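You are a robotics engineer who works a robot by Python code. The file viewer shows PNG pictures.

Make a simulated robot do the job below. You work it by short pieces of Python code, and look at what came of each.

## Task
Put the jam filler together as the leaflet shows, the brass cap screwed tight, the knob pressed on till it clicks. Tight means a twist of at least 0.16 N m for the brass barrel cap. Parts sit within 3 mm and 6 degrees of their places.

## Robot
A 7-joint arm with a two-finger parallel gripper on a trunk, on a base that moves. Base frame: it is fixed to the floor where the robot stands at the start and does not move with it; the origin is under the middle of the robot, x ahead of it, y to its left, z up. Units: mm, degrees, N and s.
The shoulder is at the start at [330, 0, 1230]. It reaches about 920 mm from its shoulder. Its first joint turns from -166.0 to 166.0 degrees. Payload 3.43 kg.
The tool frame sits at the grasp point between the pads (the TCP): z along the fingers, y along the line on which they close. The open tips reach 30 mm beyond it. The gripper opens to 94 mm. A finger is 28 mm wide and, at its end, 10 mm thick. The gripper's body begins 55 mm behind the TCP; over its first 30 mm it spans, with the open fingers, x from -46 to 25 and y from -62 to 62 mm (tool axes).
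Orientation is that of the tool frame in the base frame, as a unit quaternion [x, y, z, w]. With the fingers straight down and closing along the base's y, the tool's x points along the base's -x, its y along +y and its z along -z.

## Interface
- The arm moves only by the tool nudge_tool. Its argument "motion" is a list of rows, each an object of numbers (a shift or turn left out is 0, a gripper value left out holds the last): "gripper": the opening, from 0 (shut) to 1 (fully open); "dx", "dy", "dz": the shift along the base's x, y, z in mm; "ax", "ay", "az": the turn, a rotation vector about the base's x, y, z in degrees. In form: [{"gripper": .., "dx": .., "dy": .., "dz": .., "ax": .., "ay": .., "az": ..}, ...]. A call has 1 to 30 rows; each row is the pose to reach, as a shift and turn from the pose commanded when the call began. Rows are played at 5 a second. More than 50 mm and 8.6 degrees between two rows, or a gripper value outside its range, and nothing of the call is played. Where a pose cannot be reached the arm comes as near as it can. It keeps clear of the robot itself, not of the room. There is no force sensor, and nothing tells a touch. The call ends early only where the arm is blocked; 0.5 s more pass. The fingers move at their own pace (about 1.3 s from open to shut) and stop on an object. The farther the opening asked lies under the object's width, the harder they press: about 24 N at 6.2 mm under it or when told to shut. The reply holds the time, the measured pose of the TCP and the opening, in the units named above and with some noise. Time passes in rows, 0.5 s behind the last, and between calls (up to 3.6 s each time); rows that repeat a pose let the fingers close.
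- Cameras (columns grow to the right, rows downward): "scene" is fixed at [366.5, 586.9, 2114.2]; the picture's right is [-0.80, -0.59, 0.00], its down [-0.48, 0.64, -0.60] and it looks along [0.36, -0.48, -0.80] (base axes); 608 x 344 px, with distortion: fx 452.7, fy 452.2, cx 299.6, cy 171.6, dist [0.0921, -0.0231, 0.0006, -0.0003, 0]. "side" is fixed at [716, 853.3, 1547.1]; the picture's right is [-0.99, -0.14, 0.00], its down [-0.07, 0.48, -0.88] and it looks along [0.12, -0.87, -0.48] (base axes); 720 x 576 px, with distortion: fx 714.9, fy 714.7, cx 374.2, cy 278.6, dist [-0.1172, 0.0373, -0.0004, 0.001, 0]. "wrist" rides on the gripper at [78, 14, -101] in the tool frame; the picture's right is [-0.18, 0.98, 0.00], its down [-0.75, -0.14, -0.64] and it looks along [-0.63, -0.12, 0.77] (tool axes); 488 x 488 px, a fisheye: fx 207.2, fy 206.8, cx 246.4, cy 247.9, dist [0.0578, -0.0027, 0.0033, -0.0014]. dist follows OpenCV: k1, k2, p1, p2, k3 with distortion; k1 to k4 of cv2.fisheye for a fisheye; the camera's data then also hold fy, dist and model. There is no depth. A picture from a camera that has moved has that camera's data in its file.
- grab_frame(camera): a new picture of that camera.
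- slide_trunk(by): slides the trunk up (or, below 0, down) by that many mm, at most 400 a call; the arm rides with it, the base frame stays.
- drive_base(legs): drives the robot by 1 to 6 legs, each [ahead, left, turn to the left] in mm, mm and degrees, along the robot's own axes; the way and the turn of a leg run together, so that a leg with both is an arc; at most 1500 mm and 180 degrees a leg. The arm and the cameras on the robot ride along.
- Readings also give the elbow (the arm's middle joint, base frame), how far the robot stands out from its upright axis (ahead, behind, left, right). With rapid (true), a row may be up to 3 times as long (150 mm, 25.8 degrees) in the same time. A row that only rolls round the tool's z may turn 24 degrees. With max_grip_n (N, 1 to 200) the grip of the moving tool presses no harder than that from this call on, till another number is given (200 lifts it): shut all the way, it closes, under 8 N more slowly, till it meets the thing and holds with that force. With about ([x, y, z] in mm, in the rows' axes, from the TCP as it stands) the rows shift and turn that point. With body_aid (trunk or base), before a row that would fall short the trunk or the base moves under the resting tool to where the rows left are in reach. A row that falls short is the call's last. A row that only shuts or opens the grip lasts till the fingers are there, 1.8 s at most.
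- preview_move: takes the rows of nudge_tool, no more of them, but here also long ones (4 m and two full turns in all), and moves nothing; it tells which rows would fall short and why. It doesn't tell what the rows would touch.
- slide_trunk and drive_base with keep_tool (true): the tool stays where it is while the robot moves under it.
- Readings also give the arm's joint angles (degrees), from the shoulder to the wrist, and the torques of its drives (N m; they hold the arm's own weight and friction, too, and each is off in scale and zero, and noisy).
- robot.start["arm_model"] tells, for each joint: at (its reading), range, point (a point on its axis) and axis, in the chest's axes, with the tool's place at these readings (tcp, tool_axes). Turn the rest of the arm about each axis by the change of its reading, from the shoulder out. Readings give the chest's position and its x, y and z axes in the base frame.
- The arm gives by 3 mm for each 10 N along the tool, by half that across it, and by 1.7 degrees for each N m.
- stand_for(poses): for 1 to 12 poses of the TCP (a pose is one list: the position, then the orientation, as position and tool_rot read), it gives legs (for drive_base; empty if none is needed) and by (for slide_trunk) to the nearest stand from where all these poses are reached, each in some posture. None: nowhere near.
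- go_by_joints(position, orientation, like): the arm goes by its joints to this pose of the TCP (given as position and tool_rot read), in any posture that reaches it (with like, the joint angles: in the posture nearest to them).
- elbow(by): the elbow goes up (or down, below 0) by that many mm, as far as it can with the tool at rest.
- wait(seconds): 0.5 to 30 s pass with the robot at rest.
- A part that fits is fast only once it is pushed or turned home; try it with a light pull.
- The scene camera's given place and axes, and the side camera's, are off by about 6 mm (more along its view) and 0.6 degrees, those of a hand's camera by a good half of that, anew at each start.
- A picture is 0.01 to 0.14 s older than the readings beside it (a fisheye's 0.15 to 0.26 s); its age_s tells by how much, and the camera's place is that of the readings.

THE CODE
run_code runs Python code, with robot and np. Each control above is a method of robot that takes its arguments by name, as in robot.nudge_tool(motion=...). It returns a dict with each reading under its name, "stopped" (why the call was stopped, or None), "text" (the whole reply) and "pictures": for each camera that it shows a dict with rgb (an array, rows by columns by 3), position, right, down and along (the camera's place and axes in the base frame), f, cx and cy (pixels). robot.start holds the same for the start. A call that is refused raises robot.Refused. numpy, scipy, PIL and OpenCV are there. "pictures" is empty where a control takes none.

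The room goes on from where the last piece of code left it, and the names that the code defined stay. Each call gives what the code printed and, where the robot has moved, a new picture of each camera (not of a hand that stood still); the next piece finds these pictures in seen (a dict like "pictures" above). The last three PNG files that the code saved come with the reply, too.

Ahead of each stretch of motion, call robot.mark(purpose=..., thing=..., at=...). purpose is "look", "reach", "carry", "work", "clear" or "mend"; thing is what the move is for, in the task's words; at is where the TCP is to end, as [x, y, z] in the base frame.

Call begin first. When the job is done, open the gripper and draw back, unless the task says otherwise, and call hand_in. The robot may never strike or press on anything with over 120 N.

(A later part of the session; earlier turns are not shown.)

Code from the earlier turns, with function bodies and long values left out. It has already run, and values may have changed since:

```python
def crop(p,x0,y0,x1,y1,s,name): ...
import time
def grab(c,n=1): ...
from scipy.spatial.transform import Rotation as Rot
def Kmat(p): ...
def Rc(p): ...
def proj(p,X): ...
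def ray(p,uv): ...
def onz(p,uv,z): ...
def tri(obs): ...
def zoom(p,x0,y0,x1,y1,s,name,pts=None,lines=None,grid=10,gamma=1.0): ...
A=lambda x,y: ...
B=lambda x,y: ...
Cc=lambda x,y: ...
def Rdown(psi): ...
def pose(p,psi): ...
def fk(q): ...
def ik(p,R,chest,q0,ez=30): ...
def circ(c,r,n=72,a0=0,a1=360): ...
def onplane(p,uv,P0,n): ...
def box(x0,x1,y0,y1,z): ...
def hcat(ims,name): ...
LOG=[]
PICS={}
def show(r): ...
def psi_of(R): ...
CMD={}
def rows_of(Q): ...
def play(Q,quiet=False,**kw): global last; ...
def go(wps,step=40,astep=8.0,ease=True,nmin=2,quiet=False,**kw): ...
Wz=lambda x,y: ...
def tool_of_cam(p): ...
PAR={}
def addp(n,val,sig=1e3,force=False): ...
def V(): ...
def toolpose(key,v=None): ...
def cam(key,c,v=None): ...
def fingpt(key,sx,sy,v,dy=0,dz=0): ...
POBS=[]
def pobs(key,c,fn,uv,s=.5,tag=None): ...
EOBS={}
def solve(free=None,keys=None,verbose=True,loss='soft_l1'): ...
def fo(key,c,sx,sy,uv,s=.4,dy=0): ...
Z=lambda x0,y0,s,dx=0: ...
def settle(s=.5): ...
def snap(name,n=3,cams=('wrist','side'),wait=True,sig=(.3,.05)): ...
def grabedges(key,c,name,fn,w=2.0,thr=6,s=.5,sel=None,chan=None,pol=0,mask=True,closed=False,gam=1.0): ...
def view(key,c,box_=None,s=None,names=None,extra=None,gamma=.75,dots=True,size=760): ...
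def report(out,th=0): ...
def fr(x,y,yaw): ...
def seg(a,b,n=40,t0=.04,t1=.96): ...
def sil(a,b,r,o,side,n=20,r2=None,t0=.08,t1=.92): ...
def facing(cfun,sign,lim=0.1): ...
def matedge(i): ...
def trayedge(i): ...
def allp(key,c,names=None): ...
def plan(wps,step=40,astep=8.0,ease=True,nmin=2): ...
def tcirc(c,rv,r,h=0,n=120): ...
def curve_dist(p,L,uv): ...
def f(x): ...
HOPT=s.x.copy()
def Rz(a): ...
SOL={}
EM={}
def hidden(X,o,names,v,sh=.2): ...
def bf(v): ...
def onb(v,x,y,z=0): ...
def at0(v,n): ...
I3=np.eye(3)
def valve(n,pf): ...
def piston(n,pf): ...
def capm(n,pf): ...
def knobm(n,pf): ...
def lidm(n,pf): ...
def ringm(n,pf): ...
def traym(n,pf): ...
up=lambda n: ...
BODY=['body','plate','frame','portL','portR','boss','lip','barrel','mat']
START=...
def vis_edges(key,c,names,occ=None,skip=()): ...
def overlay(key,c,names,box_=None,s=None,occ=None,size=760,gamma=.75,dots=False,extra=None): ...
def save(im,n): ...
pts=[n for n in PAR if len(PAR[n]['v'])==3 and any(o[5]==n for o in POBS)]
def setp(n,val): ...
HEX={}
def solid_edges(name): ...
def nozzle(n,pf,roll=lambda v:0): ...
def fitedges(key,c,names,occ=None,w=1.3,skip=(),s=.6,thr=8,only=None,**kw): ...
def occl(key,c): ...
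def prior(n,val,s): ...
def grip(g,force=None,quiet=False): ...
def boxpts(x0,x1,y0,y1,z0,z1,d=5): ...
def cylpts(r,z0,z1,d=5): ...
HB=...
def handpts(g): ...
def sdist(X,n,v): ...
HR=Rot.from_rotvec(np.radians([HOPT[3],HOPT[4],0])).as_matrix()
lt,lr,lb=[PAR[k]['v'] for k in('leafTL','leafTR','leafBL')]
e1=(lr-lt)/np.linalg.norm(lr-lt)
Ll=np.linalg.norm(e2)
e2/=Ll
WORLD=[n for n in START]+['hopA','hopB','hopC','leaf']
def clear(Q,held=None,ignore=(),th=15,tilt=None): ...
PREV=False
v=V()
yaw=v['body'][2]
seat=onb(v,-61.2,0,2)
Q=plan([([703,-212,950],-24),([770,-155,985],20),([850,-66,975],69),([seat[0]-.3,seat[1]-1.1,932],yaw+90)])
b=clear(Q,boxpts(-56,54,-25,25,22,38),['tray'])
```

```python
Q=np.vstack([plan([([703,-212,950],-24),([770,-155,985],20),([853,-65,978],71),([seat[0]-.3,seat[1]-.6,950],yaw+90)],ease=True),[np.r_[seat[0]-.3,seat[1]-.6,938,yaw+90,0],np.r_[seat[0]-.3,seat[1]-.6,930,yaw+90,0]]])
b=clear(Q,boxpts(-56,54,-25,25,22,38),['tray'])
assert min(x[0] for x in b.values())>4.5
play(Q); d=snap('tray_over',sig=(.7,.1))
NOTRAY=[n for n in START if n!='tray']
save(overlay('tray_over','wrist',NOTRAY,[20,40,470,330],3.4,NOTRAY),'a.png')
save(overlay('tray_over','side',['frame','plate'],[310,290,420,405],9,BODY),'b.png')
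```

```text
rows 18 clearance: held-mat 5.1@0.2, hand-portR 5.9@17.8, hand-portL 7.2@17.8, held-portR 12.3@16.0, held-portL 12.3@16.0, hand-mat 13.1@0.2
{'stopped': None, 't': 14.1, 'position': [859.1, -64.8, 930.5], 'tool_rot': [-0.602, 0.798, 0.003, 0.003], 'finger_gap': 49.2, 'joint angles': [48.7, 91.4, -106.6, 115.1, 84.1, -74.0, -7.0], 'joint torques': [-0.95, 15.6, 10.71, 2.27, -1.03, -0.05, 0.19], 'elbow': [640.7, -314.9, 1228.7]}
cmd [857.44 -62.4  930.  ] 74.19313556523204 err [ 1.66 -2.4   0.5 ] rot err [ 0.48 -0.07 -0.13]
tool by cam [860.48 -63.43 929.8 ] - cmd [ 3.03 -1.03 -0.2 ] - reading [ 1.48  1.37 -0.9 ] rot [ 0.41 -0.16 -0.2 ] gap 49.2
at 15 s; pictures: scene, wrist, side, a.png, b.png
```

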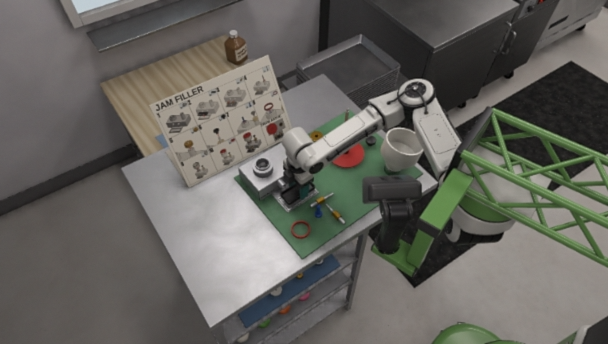

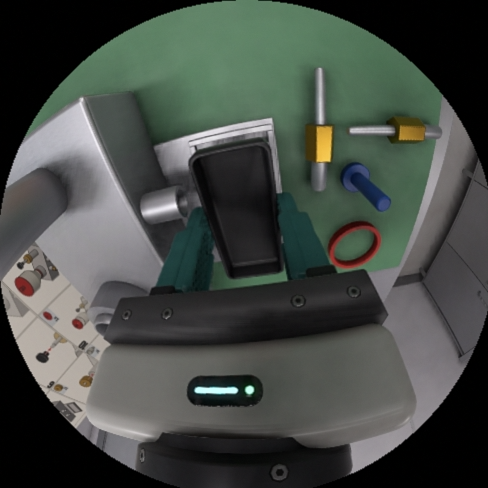

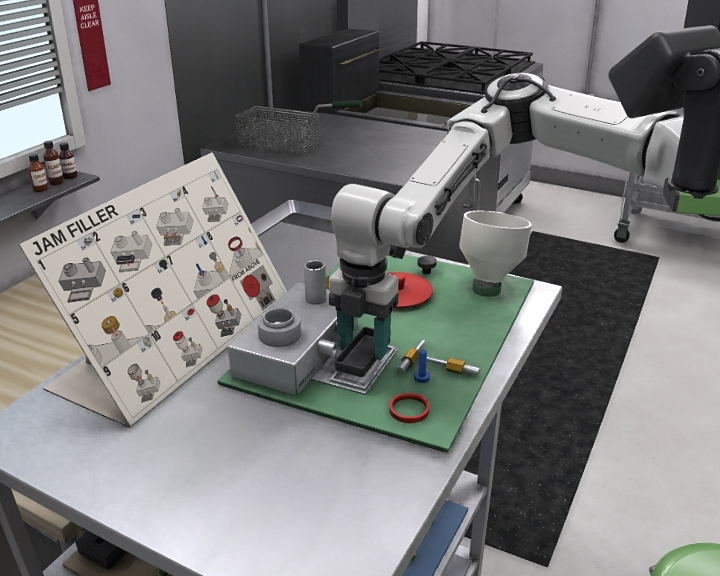

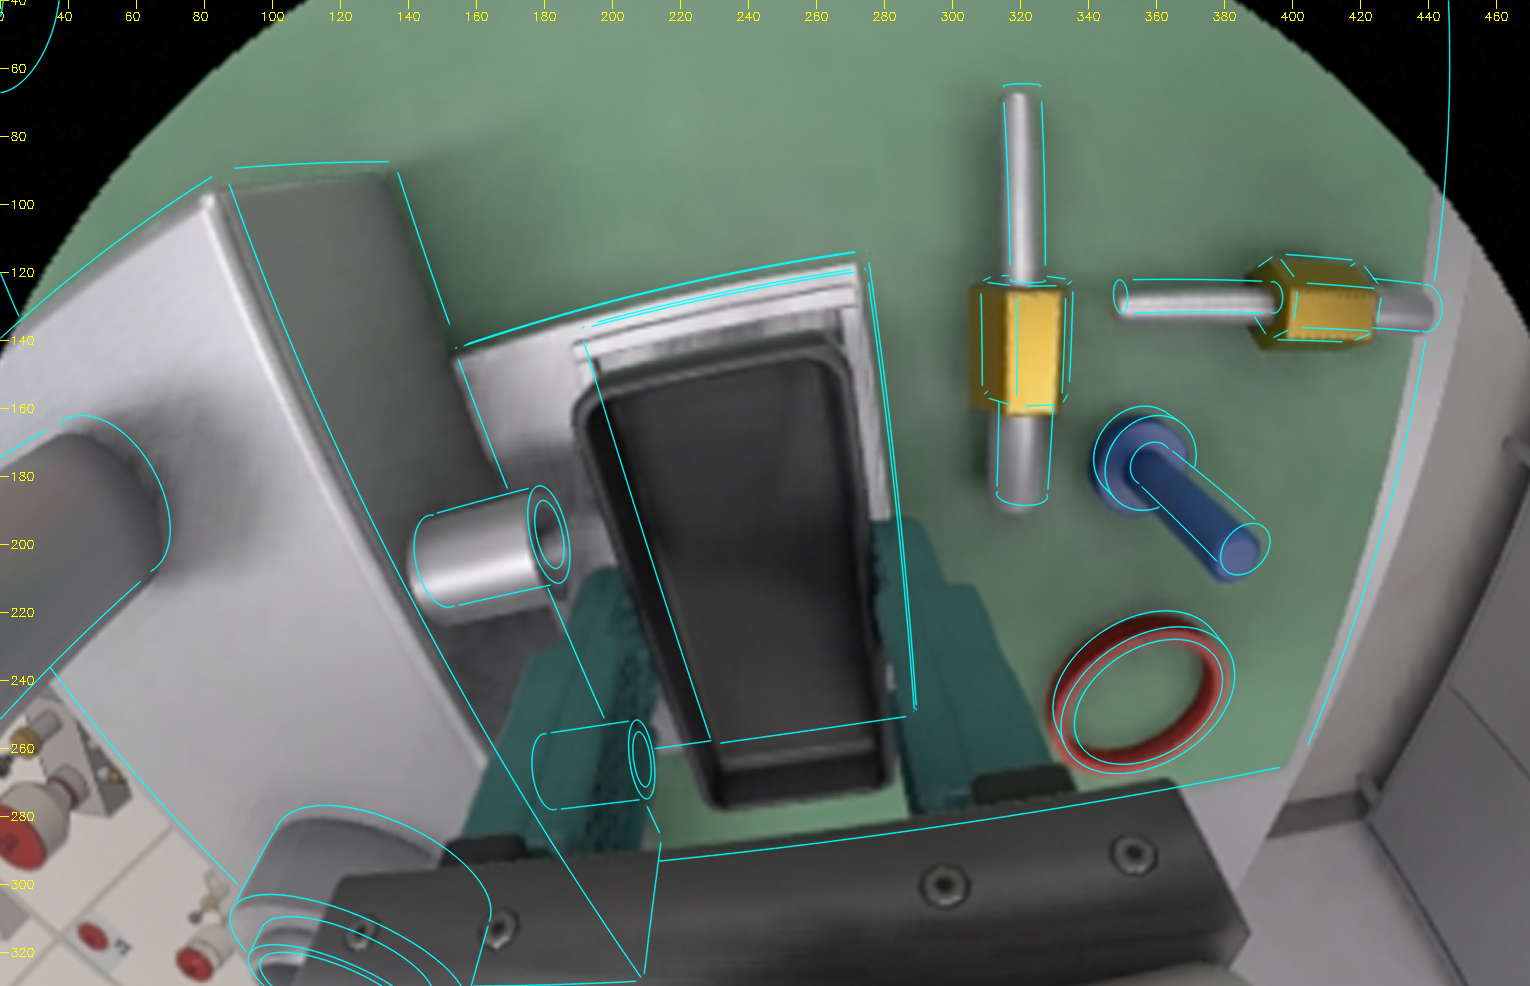

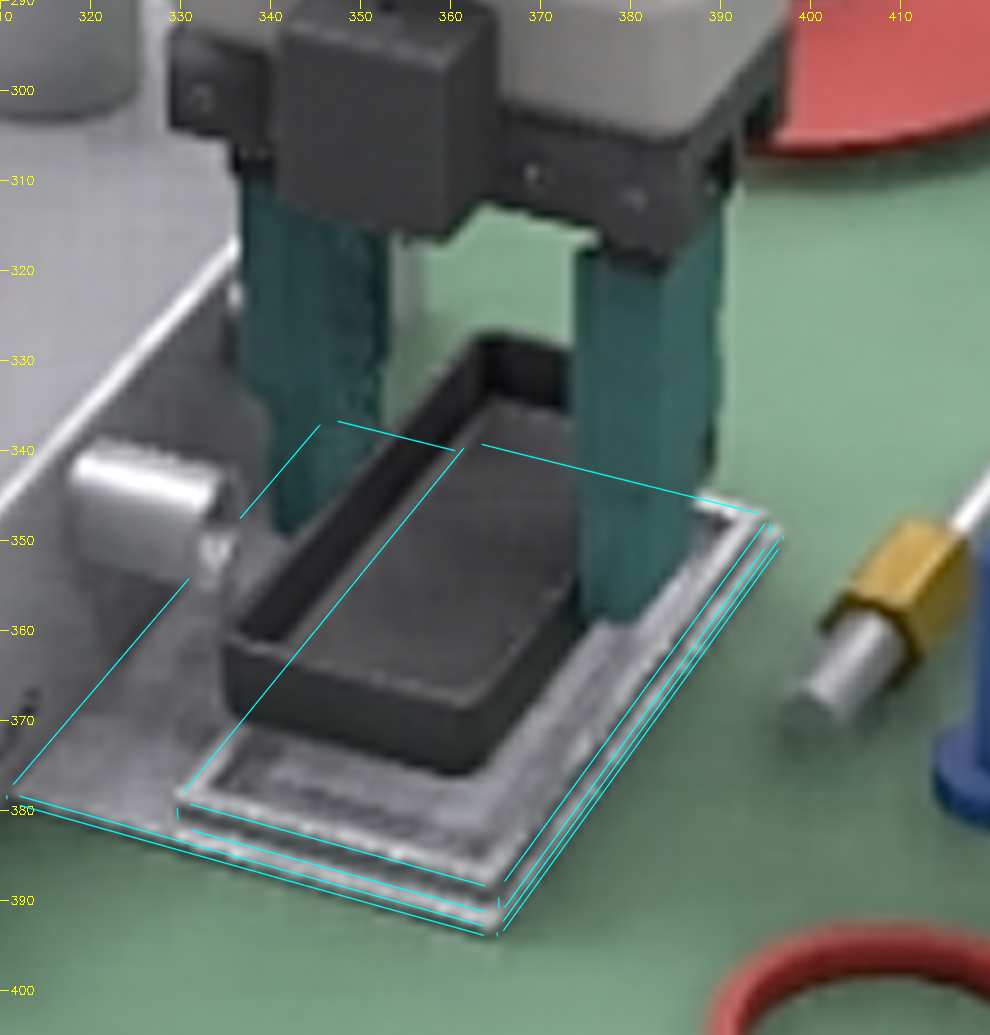

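```python
addp('fd',[13.8,.7,10.5,8,17],[.4,.6,.8,2,1.5])
def fingers(key):
    out=[]
    for s in(-1,1):
        def f(v,s=s,up=0):
            t,R=toolpose(key,v); g=PICS[key]['r']['finger_gap']/2; fd=v['fd']; fi=v['fing']
            y=sorted([s*(g+fd[1]),s*(g+(fd[4] if up else fd[2]))]); return t+R@np.array([fi[3],fi[4],0]),R,(-fd[0],fd[0],y[0],y[1])+((-40,fd[3]) if up else (fd[3],fi[2]))
        for up_ in(0,1):
            n='f%s%d%d'%(key,s+1,up_); SOL[n]=('box',lambda v,f=f,up_=up_:f(v,up=up_)); out.append(n); EM[n]=2
    return out
zoom(PICS['tray_over']['wrist'],285,55,455,280,6,'a.png',gamma=.8)
zoom(PICS['tray_over']['wrist'],60,80,300,250,6,'b.png',gamma=.8)
hcat([overlay(k,'side',fingers(k),size=520) for k in('p0','tray_hi2','tray_at','tray_over')],'c.png')
```

```text
at 15 s; pictures: a.png, b.png, c.png
```

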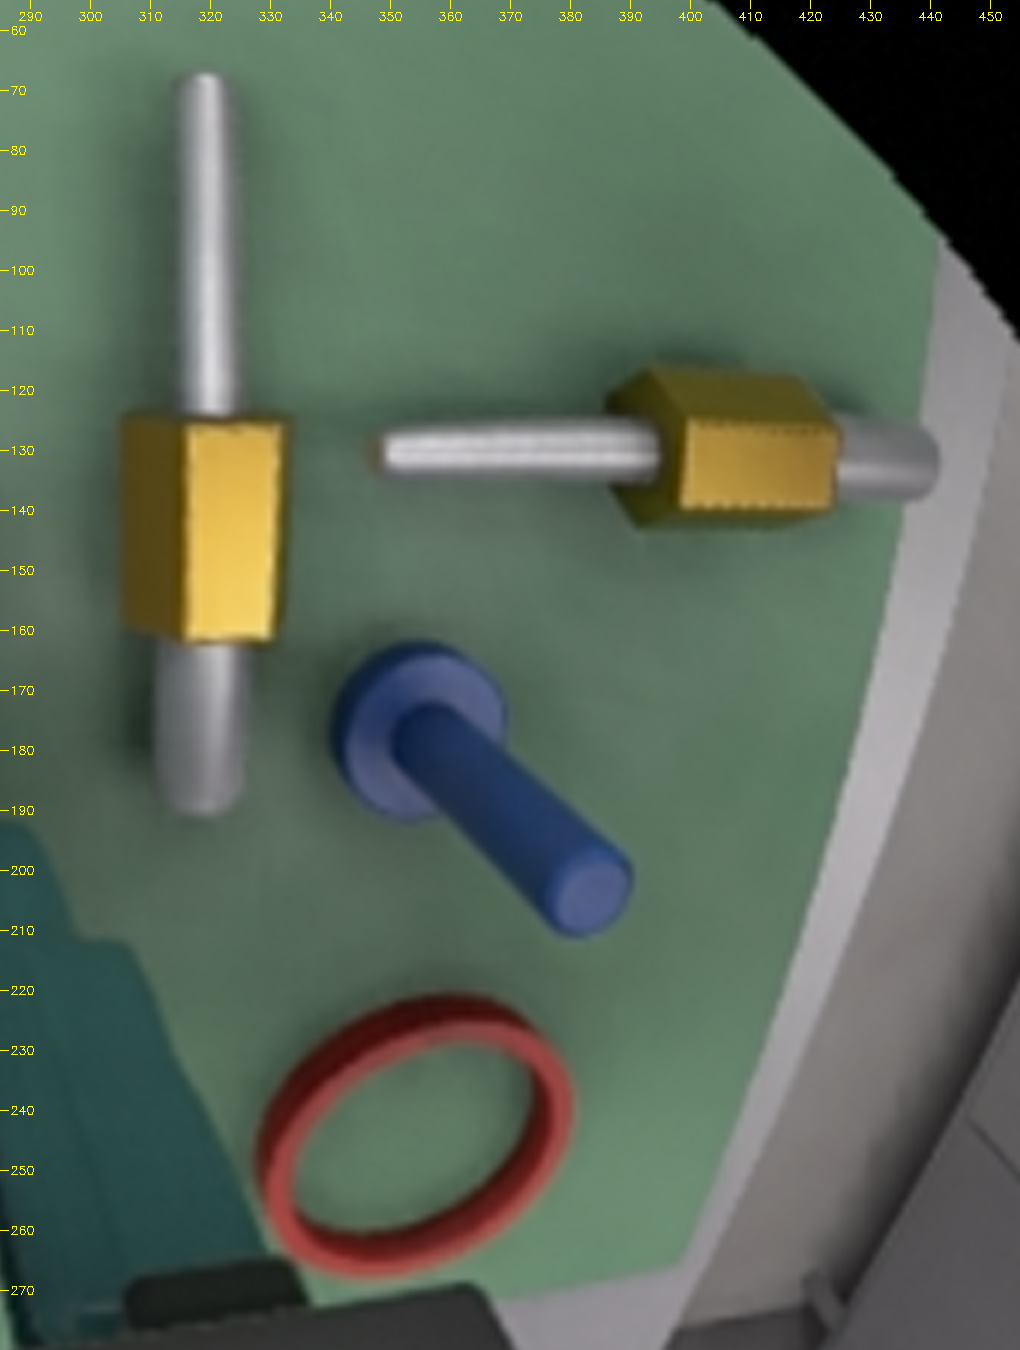

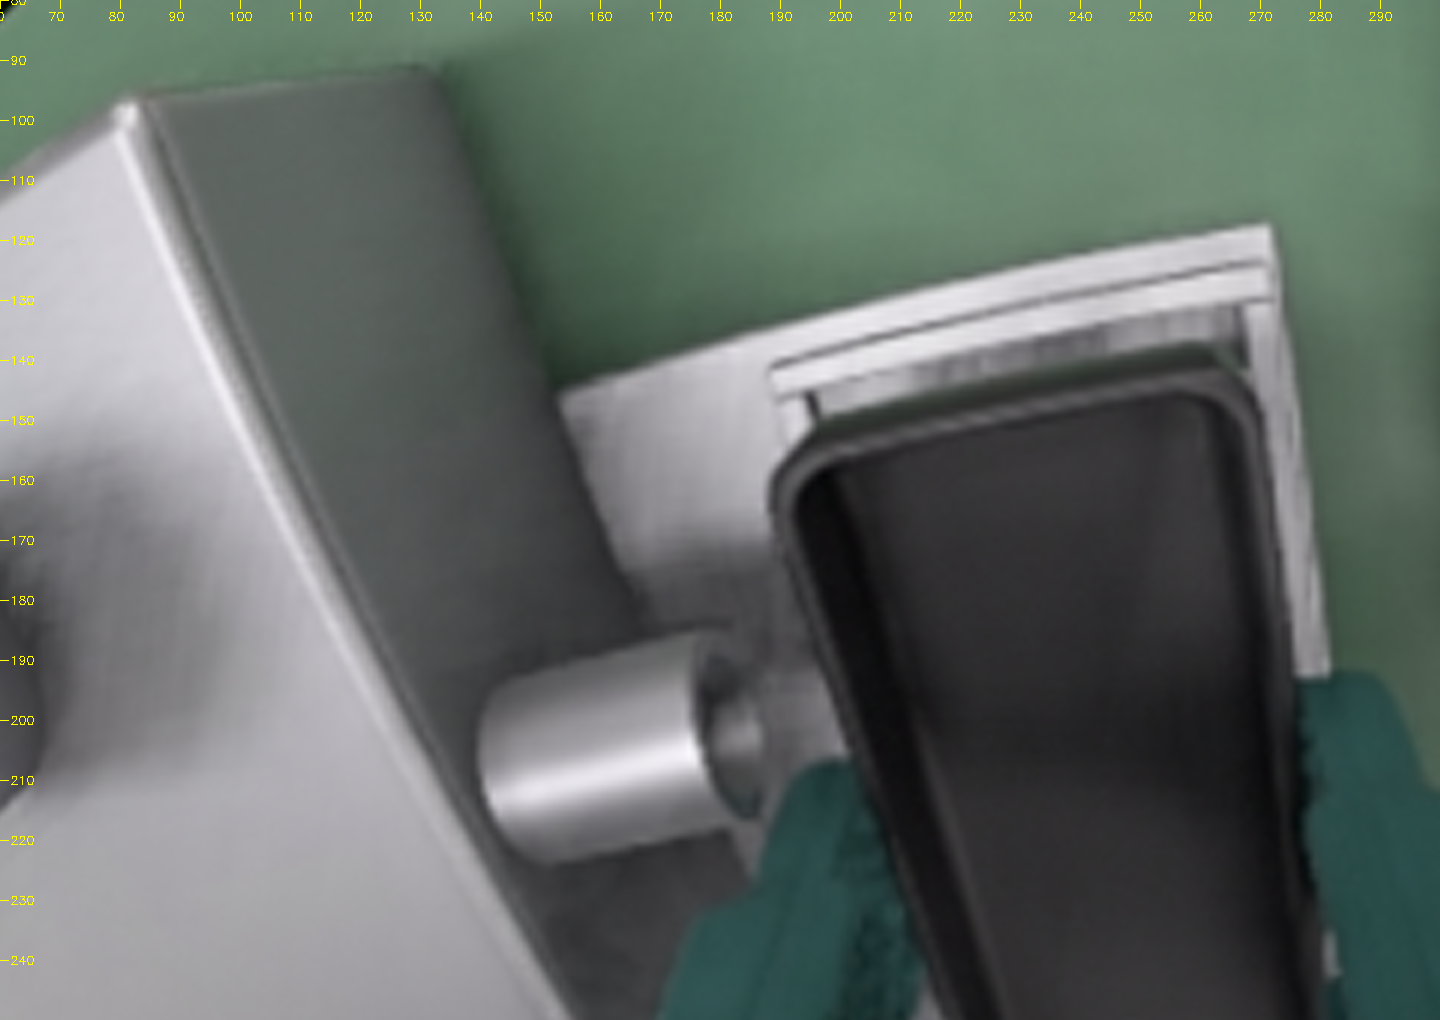

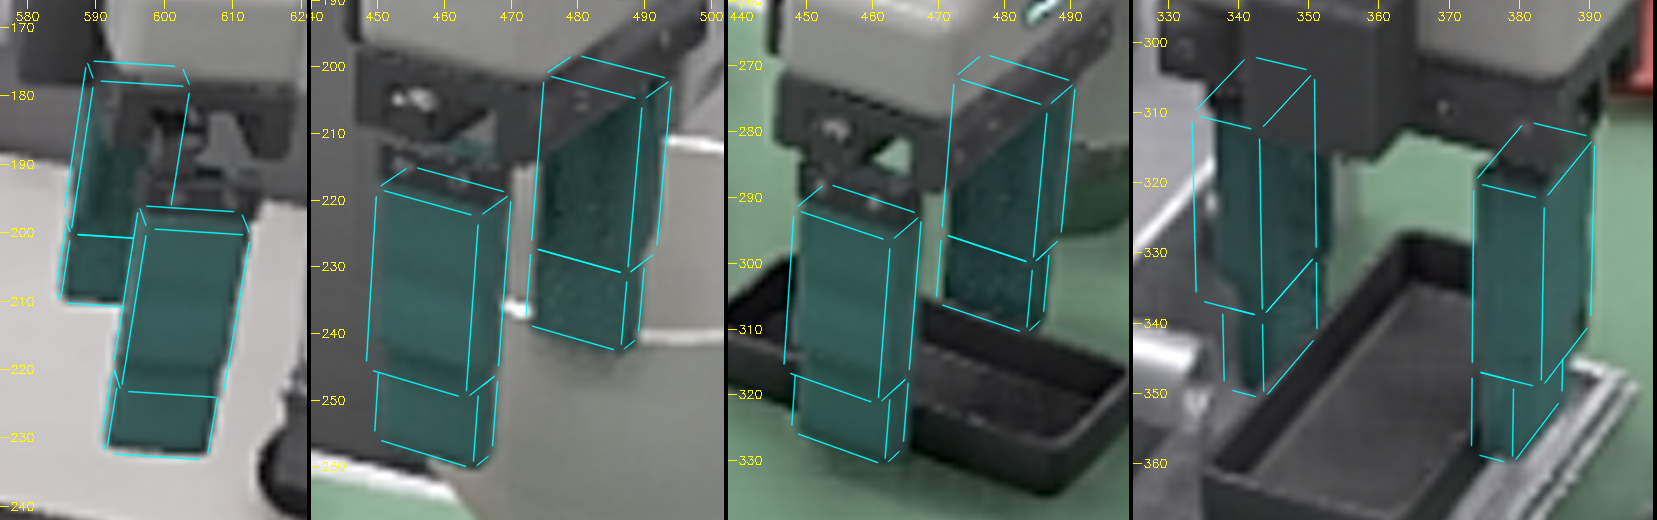

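```python
z=Z(285,55,6)
for n,uv in dict(valve=(592,892),n1tip=(205,76),n2tip=(374,453),matFL=(686,1263)).items(): pobs('tray_over','wrist',n,z(*uv),.5)
z=Z(60,80,6)
for n,uv in dict(plateFR=(1272,224),frFR=(1260,283),frBR=(790,381)).items(): pobs('tray_over','wrist',n,z(*uv),.5)
for k in('tray_hi2','tray_lo','tray_at','tray_grip','tray_over','p0','p1'): PAR['e_'+k]['s']=np.array([1,1,1,.12,.12,.12])
prior('fd',[13.8,.7,8.7,2,14],[.4,.6,.8,2,1.5])
prior('nd',[12.3,9.5,6,37,3.8,52],[.6,.6,.4,1,.4,1])
for k in [k for k in EOBS if k[2].startswith('body.') or (k[1]=='side' and k[2].startswith('mat.0') and False)]: del EOBS[k]
CAMS=['side','scene','wrist','fing']; ES=lambda:[n for n in PAR if n.startswith('e_')]
out=solve(verbose=['wrist','e_tray_over','body','z0']); report(out,.5)
save(overlay('tray_over','wrist',NOTRAY,[20,40,470,330],3.4,NOTRAY),'a.png')
save(overlay('tray_at','wrist',START,[130,80,488,330],4.2,START),'b.png')
hcat([overlay(k,'side',fingers(k),size=520) for k in('p0','tray_hi2','tray_at','tray_over')],'c.png')
```

```text
wrist [ 1.37 -0.75  1.42 -0.31  0.19  0.14] +- [0.67 0.66 0.79 0.13 0.12 0.1 ]
z0 [869.77] +- [1.08]
body [919.13 -77.7  -15.18] +- [213.56 457.56 372.  ]
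e_tray_over [-0.41 -0.24  0.24 -0.02  0.01 -0.09] +- [0.83 0.82 0.72 0.12 0.12 0.11]
p0 scene port2 [-0.32  1.31]
p0 wrist fing [0.21 0.92]
p0 wrist fing [-0.17 -2.1 ]
tray_lo wrist frFR [1.17 0.92]
tray_lo side fing [ 0.1 -1.4]
('p0', 'side', 'mat.035-135') 19 med -0.06 mad 0.75
('p0', 'side', 'lidK.c1') 8 med -1.08 mad 1.08
('p0', 'side', 'tray.024-025') 3 med -0.53 mad 0.53
('p0', 'scene', 'lidK.c1') 4 med -0.79 mad 0.79
('tray_hi2', 'wrist', 'lidK.c1') 7 med -1.13 mad 1.13
('tray_hi2', 'wrist', 'lidK.s-1') 3 med -0.66 mad 0.66
at 15 s; pictures: a.png, b.png, c.png
```

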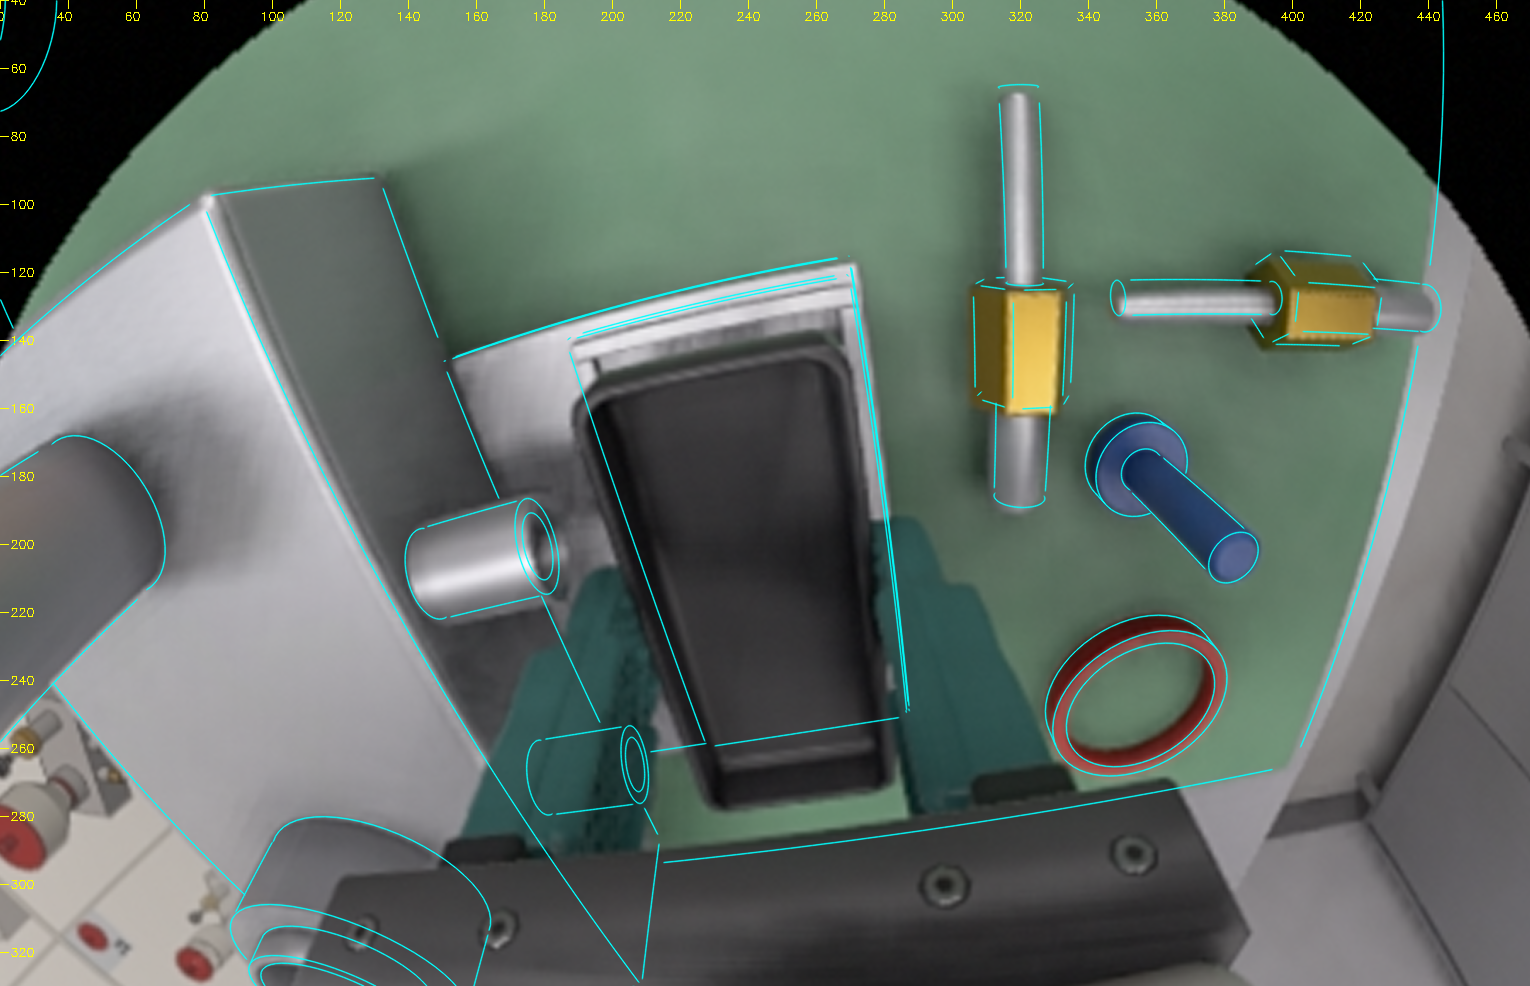

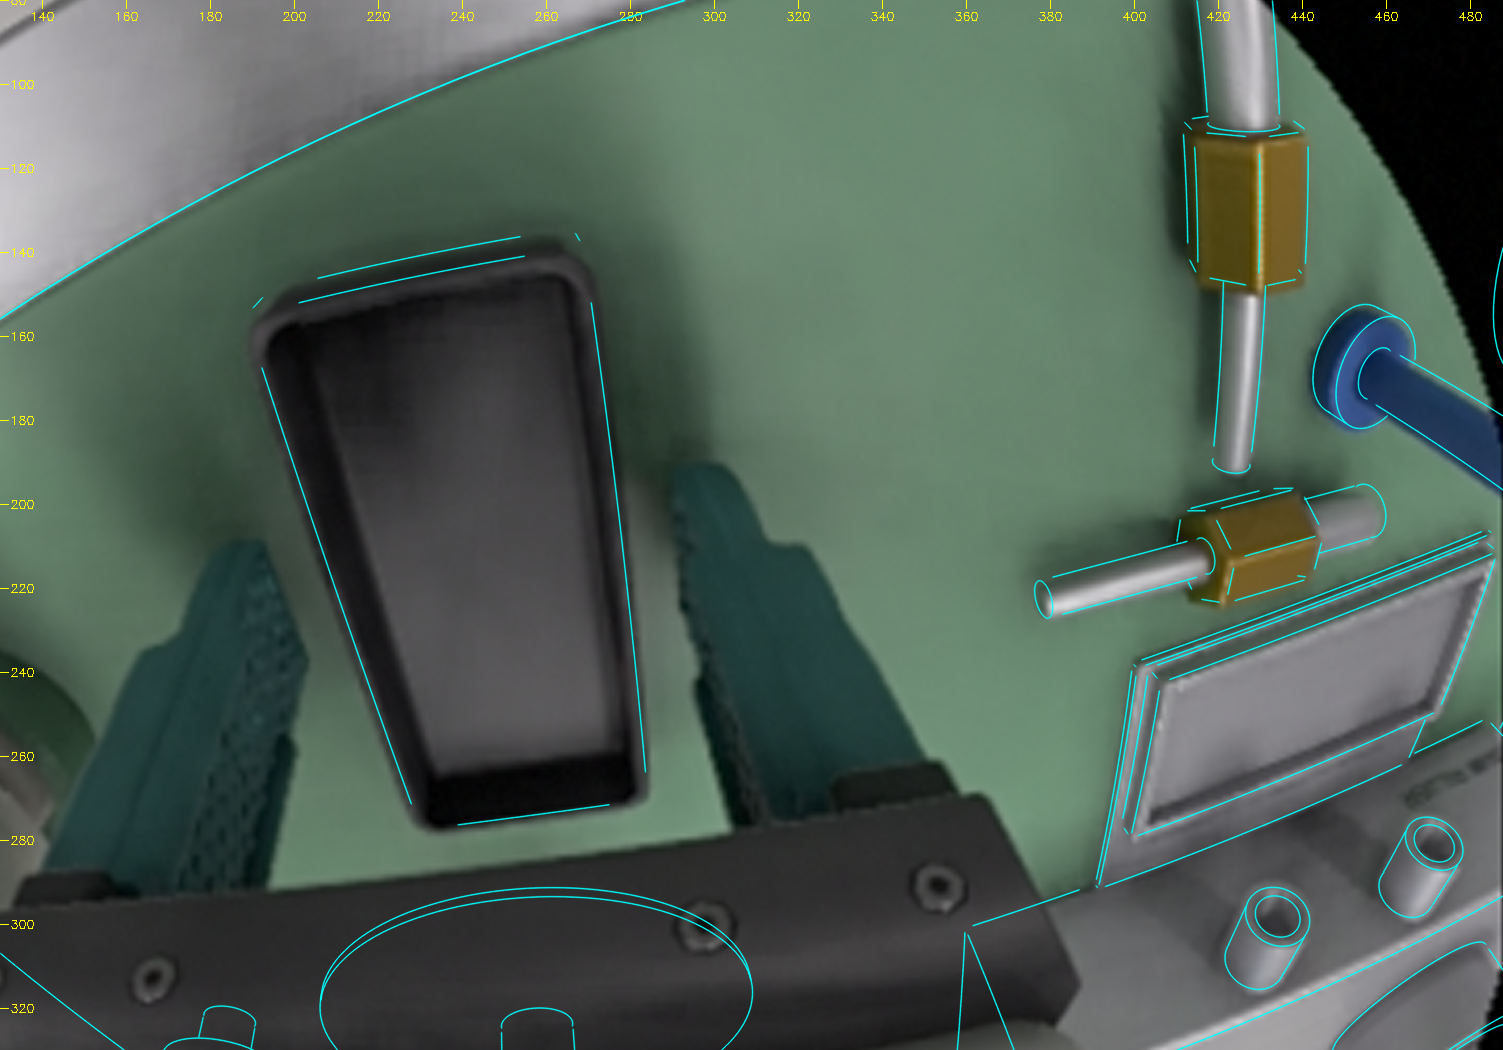

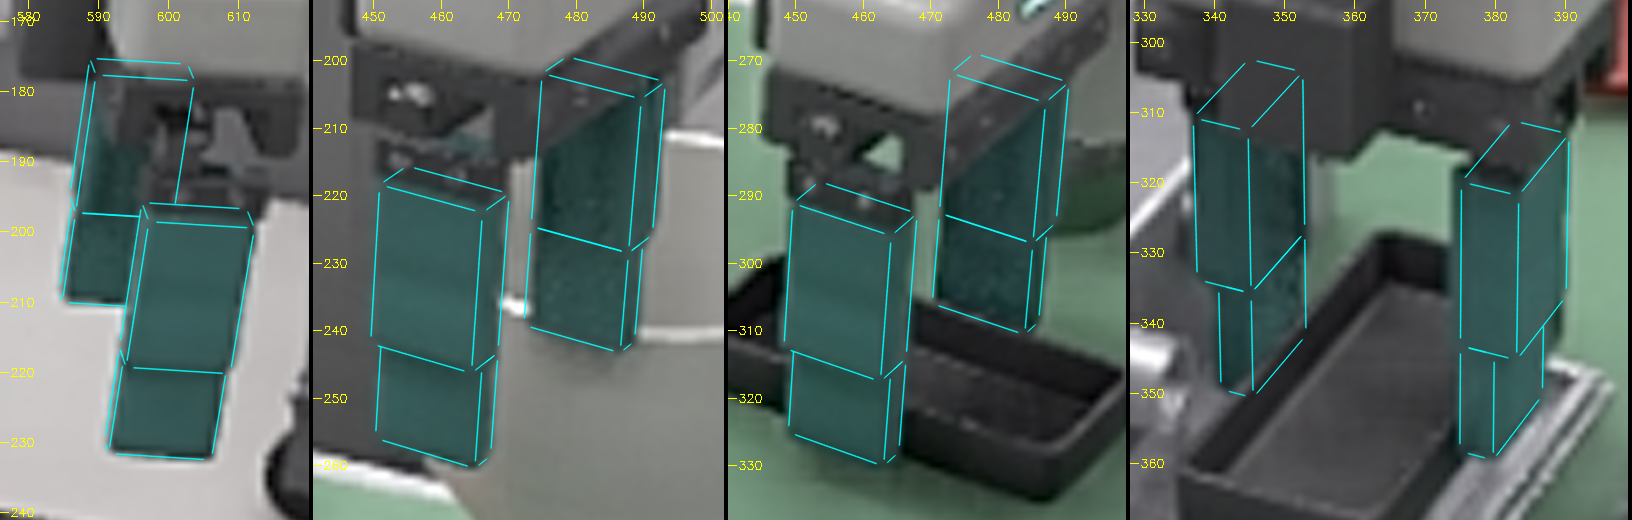

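```python
prior('body',[918,-78,-15.6],[5,5,2]); prior('bdim',[117,108,57.7],[1,.3,1]); addp('fw',3.,.5)
MP={'frFR':lambda v:onb(v,v['frame'][0]-v['frame'][1]+1.5,-v['frame'][2]+1.5,v['frame'][3]),'frFL':lambda v:onb(v,v['frame'][0]-v['frame'][1]+1.5,v['frame'][2]-1.5,v['frame'][3]),
'frBR':lambda v:onb(v,v['frame'][0]+v['frame'][1]-1.5,-v['frame'][2]+1.5,v['frame'][3]),'frBL':lambda v:onb(v,v['frame'][0]+v['frame'][1]-1.5,v['frame'][2]-1.5,v['frame'][3]),
'plateFR':lambda v:onb(v,-v['plate'][0],-v['plate'][1],v['plate'][2]),'plateFL':lambda v:onb(v,-v['plate'][0],v['plate'][1],v['plate'][2]),
'port1':lambda v:onb(v,-v['ports'][2],v['ports'][0],v['ports'][1]),'port2':lambda v:onb(v,-v['ports'][2],-v['ports'][0],v['ports'][1]),
'n1tip':lambda v:at0(v,'n1p')+Rz(v['n1p'][2])@[-v['nd'][5],0,v['nd'][1]],'n2tip':lambda v:at0(v,'n2p')+Rz(v['n2p'][2])@[-v['nd'][5],0,v['nd'][1]],'valve':lambda v:at0(v,'valvep')+[0,0,v['vd'][3]]}
POBS[:]=[(o[0],o[1],MP[o[5]],o[3],o[4]*1.2,o[5]) if o[5] in MP else o for o in POBS]
POBS[:]=[o for o in POBS if not(o[5]=='fing' and o[1]=='side') and not (o[5]=='fing' and o[0]=='p0' and abs(o[3][1]-223.2)<.3)]
prior('frame',[-61.2,30,60,7.5],[2,1.5,1.5,1.5]); prior('plate',[92.5,63.5,2],[2,2,1]); prior('ports',[29.6,43,25,9.3,6.5],[1.5,2,2,.5,.5])
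out=solve(verbose=['wrist','e_tray_over','body','z0','frame','plate','ports']); report(out,.6)
t0=time.time()
STAT=['plate','frame','portL','portR','boss','lip','barrel','mat','n1B','n1S','n1T','n2B','n2S','n2T','valveD','valveS','ring','lidD','pistH','pistR','cap','knobS','knobH']
addp('held_tray',[-1.2,0,22.3],[1,.3,1])
SOL['trayH']=('box',lambda v:(toolpose('tray_over',v)[0],toolpose('tray_over',v)[1],(-58,56,-27,27,22,39)))
for key_,c,occ in[('p0','side',START+['hop0']),('tray_hi2','wrist',START+['hop0']),('tray_lo','wrist',START+['hop0']),('tray_at','wrist',START+['hop0']),('tray_over','wrist',NOTRAY+['trayH'])]:
    print(key_,c,fitedges(key_,c,STAT+(['tray'] if key_!='tray_over' else []),occ,w=1.8 if key_ in('tray_at','tray_over') else 1.2,sep=2.2))
for k in('p0','p1','tray_hi2','tray_lo','tray_at','tray_over'):
    fn=fingers(k); print(k,fitedges(k,'side',[fn[0],fn[2]],fn+(['trayH'] if k=='tray_over' else []),w=1.3,mask=False,skip=('024-124','024-034','034-134','124-134'),sep=1.3))
out=solve(verbose=False); print(time.time()-t0)
def summary(names=None):
    for n in PAR:
        if (names is None and n not in pts and 'sd' in PAR[n] and PAR[n]['sd'].max()<50) or (names and n in names): print(n,PAR[n]['v'],'+-',PAR[n].get('sd'))
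def truepose(keys):
    for k in keys:
        t,R=toolpose(k); t=t+R@np.r_[PAR['fing']['v'][3:5],0]; r=PICS[k]['r']; c=PICS[k].get('cmd')
        print(k,t,'-reading',t-r['position'],'-cam',t-tool_of_cam(PICS[k]['wrist'])[0],'-cmd',None if c is None else t-c['p'],'rot-cmd',None if c is None else np.degrees(Rot.from_matrix(R@Rdown(c['psi']).as_matrix().T).as_rotvec()))
summary(); truepose(['p0','p1','tray_hi2','tray_lo','tray_at','tray_over'])
save(overlay('tray_over','wrist',NOTRAY,[20,40,470,330],3.4,NOTRAY,dots=True),'a.png')
hcat([overlay(k,'side',fingers(k),size=520,dots=True) for k in('p0','tray_hi2','tray_at','tray_over')],'c.png')
```

```text
wrist [ 1.41 -0.45  1.17 -0.24  0.19  0.15] +- [0.67 0.72 1.26 0.13 0.13 0.12]
z0 [870.53] +- [1.65]
body [918.33 -76.81 -15.94] +- [1.29 0.91 0.23]
plate [92.19 63.6   1.97] +- [0.89 0.42 0.48]
frame [-61.05  29.95  59.69   8.07] +- [0.84 0.26 0.35 0.39]
ports [29.7  43.08 24.92  9.3   6.5 ] +- [0.45 0.54 0.88 0.5  0.5 ]
e_tray_over [-0.41 -0.17  0.26 -0.02  0.02 -0.09] +- [0.84 0.87 0.73 0.12 0.12 0.11]
tray_lo wrist frFR [1.2 1. ]
('p0', 'side', 'mat.035-135') 19 med -0.07 mad 0.75
('p0', 'side', 'lidK.c1') 8 med -1.07 mad 1.07
('p0', 'scene', 'lidK.c1') 4 med -0.80 mad 0.80
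('tray_hi2', 'wrist', 'lidK.c1') 7 med -1.17 mad 1.17
('tray_hi2', 'wrist', 'lidK.s-1') 3 med -0.66 mad 0.66
p0 side 863
tray_hi2 wrist 551
tray_lo wrist 675
tray_at wrist 584
tray_over wrist 635
p0 25
p1 20
tray_hi2 52
tray_lo 59
tray_at 53
tray_over 35
53.99658155441284
side [-0.82  2.97  2.59 -0.07  0.18  0.01] +- [2.04 1.25 2.82 0.05 0.1  0.06]
scene [-2.07  1.76 -3.99 -0.46 -0.14 -0.08] +- [4.5  4.46 3.98 0.17 0.17 0.13]
wrist [ 1.18 -0.79  1.47 -0.31  0.3   0.14] +- [0.58 0.57 0.66 0.07 0.09 0.08]
fing [13.43  0.8  29.91  0.13  0.2 ] +- [0.16 0.18 0.59 0.48 0.55]
e_p1 [ 0.32 -0.04 -0.03 -0.   -0.   -0.01] +- [0.67 0.94 0.66 0.12 0.12 0.12]
e_p0 [ 0.18 -0.37  0.71  0.02 -0.   -0.  ] +- [0.67 0.93 0.66 0.11 0.12 0.12]
e_tray_hi [0. 0. 0. 0. 0. 0.] +- [1.  1.  1.  0.2 0.2 0.2]
e_tray_hi2 [ 0.37  0.88 -0.28 -0.1  -0.01 -0.08] +- [0.5  0.54 0.47 0.07 0.07 0.06]
z0 [869.97] +- [0.82]
mat [ 827.   -192.69  -15.93  189.    257.03] +- [0.7  0.78 0.11 0.51 0.69]
e_tray_lo [-0.45 -0.93  0.03 -0.16  0.02 -0.03] +- [0.5  0.53 0.47 0.07 0.07 0.06]
body [917.63 -77.   -15.9 ] +- [0.8  0.76 0.14]
bdim [117.  108.   59.2] +- [1.   0.3  0.24]
plate [91.62 63.61  2.6 ] +- [0.38 0.31 0.19]
frame [-60.11  28.95  59.3    7.9 ] +- [0.27 0.17 0.19 0.18]
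ports [29.83 43.47 24.9  10.39  7.34] +- [0.14 0.19 0.21 0.09 0.22]
sockp [60.01 49.96 32.97 26.98 24.13 34.93 21.2 ] +- [0.26 0.24 0.13 0.16 0.24 0.36 0.31]
n1p [787.53 -85.05  69.92] +- [0.63 0.67 0.18]
n2p [715.18 -71.11 163.99] +- [0.62 0.65 0.19]
nd [12.58  9.37  5.82 37.03  3.02 51.32] +- [0.13 0.05 0.07 0.19 0.09 0.2 ]
valvep [766.03 -44.03] +- [0.64 0.68]
vd [11.98  7.07  5.72 50.92] +- [0.07 0.12 0.05 0.19]
pistp [ 891.93 -393.3 ] +- [0.9  1.36]
pd [ 12.31  29.15   5.79 106.     3.   117.  ] +- [0.32 0.85 0.18 2.   0.4  2.  ]
capp [ 952.93 -298.69] +- [1.14 1.75]
cd [22.98 16.84  5.58] +- [0.49 0.95 0.43]
knobp [ 784.68 -391.46] +- [0.9  1.24]
kd [ 8.29 17.32 18.54 26.9 ] +- [1.02 0.75 0.42 0.62]
lidp [ 831.11 -302.4 ] +- [0.76 0.86]
ld [64.03  7.    9.88 10.57 35.29] +- [0.34 1.5  0.44 0.24 0.56]
rp [778.14  34.52] +- [0.7  0.77]
rd [29.49  8.21 25.17] +- [0.11 0.13 0.11]
trp [ 700.78 -220.7   -27.1 ] +- [0.58 0.68 0.15]
td [54.04 23.87 16.3 ] +- [0.17 0.09 0.22]
e_tray_at [ 0.04  0.71 -0.47  0.08 -0.08  0.07] +- [0.49 0.53 0.51 0.08 0.07 0.06]
e_tray_grip [0. 0. 0. 0. 0. 0.] +- [1.   1.   1.   0.12 0.12 0.12]
e_tray_over [-0.47 -0.39  0.12 -0.04  0.2   0.  ] +- [0.79 0.78 0.5  0.09 0.08 0.06]
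fd [13.69  0.79  9.78  1.98 14.  ] +- [0.15 0.23 0.28 2.   1.5 ]
fw [3.] +- [0.5]
held_tray [-1.2  0.  22.3] +- [1.  0.3 1. ]
p0 [ 460.45 -465.87 1000.01] -reading [0.15 0.03 0.91] -cam [ 0.05 -0.17  0.71] -cmd None rot-cmd None
p1 [ 500.34 -526.1  1000.37] -reading [0.24 1.   0.47] -cam [ 0.19  0.16 -0.03] -cmd None rot-cmd None
tray_hi2 [ 703.97 -234.83 1034.15] -reading [ 0.87  2.07 -0.85] -cam [ 0.34  1.12 -0.28] -cmd [-1.03  1.17 -0.85] rot-cmd [-0.25 -0.01 -0.11]
tray_lo [ 703.07 -216.28  958.05] -reading [ 0.57  0.22 -0.85] -cam [-0.47 -0.69  0.03] -cmd [2.07 4.72 0.05] rot-cmd [-0.02 -0.01 -0.17]
tray_at [ 699.1  -219.92  907.46] -reading [ 0.    0.38 -0.64] -cam [ 0.02  0.94 -0.47] -cmd [-0.3   1.58 -0.04] rot-cmd [ 0.11 -0.13  0.02]
tray_over [859.78 -63.89 929.92] -reading [ 0.78  0.91 -0.78] -cam [-0.7  -0.46  0.12] -cmd [ 2.34 -1.49 -0.08] rot-cmd [ 0.37  0.04 -0.2 ]
at 15 s; pictures: a.png, c.png
```

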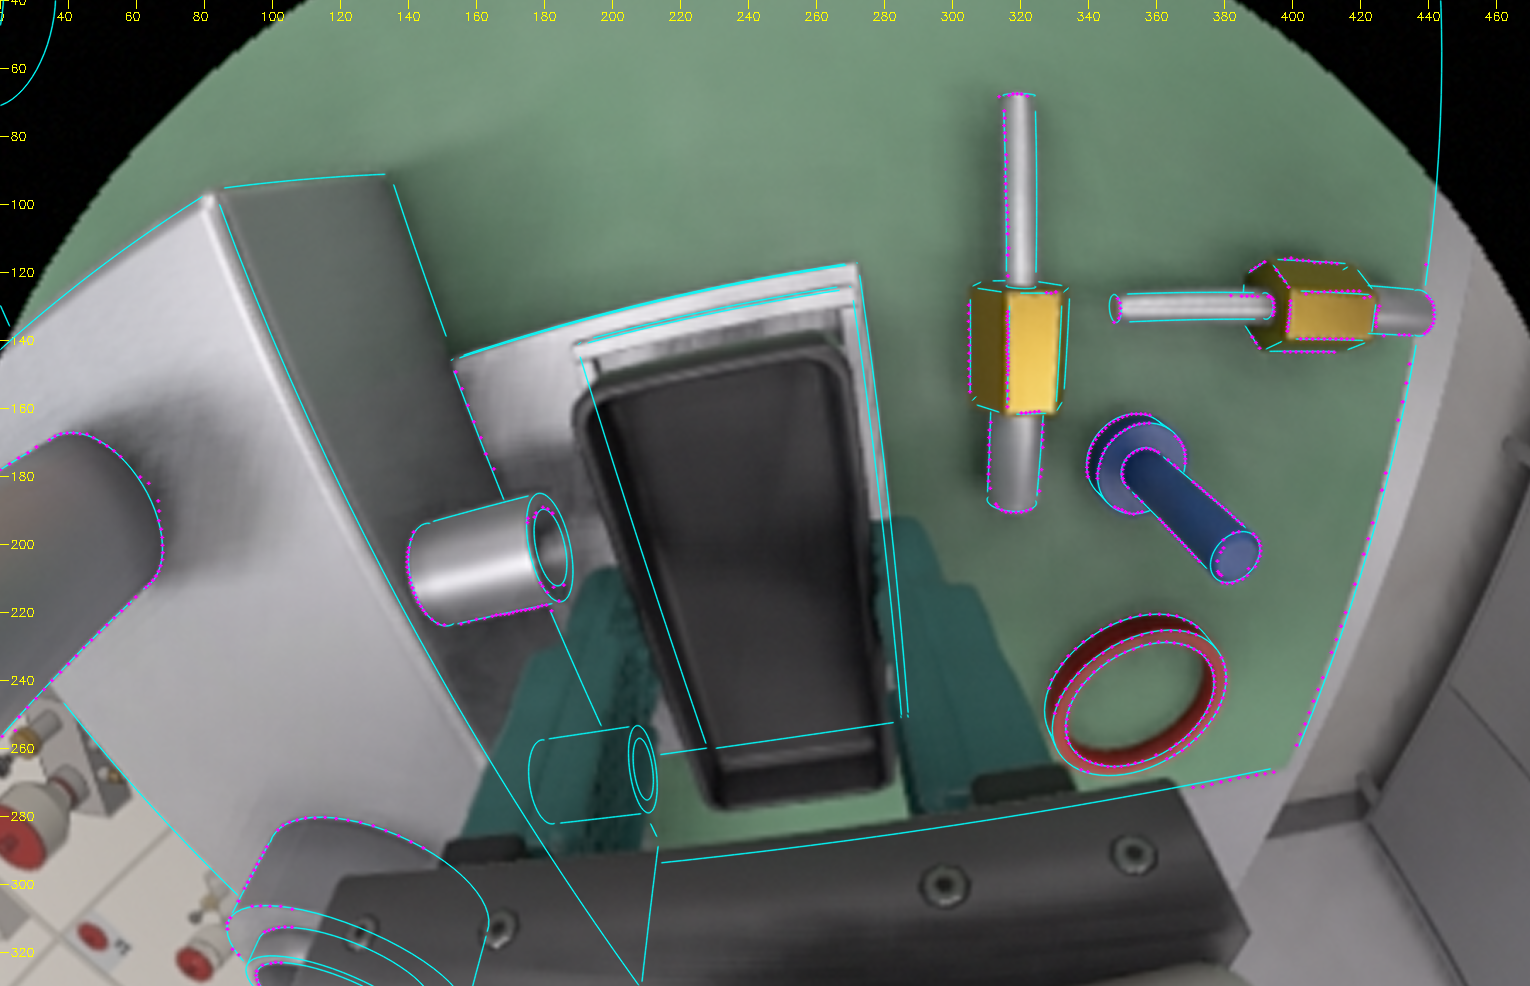

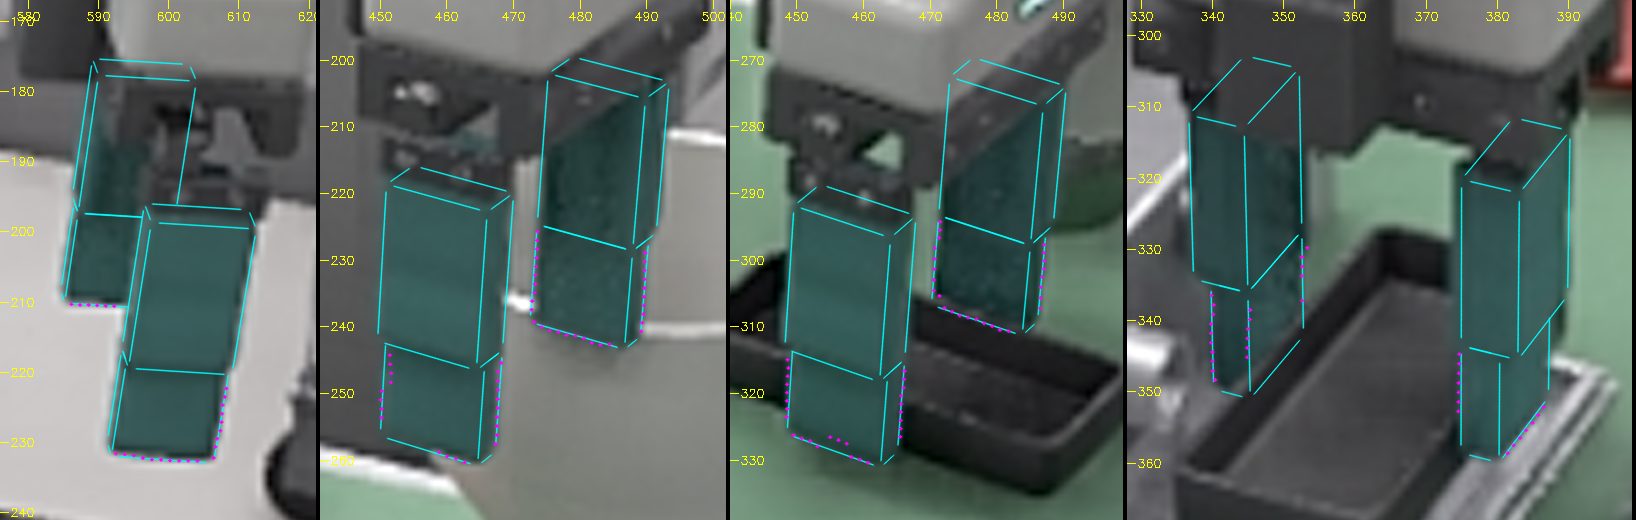

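```python
FLIP=np.diag([-1.,1,-1])   # part frame (x forward, z up) in tool axes
def heldpose(key,pn):
    def pf(v):
        t,R=toolpose(key,v); h=v[pn]; Rh=R@FLIP; return t+Rh@h[:3],Rh@Rot.from_rotvec(np.radians(h[3:])).as_matrix()
    return pf
addp('h_tray',[1.3,0,-37.6,0,0,0],[1.5,.6,.8,.7,1,.7])
pf=heldpose('tray_over','h_tray'); traym('trayH',pf)
for it in range(2):
    fitedges('tray_over','wrist',['trayH'],w=2,thr=5); fitedges('tray_over','side',['trayH'],w=1.2,thr=5)
    solve(free=['h_tray'])
v=V(); O,R=bf(v); c,Rh=pf(v); print('tray in body frame',(c-O)@R,np.degrees(Rot.from_matrix(R.T@Rh@Rz(-90)).as_rotvec()),'frame',v['frame'])
hcat([overlay('tray_over','wrist',['trayH'],dots=True,gamma=.5),overlay('tray_over','side',['trayH'],dots=True,gamma=.5)],'a.png')
```

```text
h_tray [  2.19   0.28 -37.58  -0.62  -0.43  -0.31] +- [0.1  0.19 0.19 0.48 0.18 0.23]
h_tray [  2.2    0.64 -37.67  -0.79  -0.59  -0.77] +- [0.09 0.16 0.19 0.47 0.2  0.16]
tray in body frame [-59.76  -0.69  22.29] [ 0.93 -0.65 -0.87] frame [-60.11  28.95  59.3    7.9 ]
at 15 s; pictures: a.png
```

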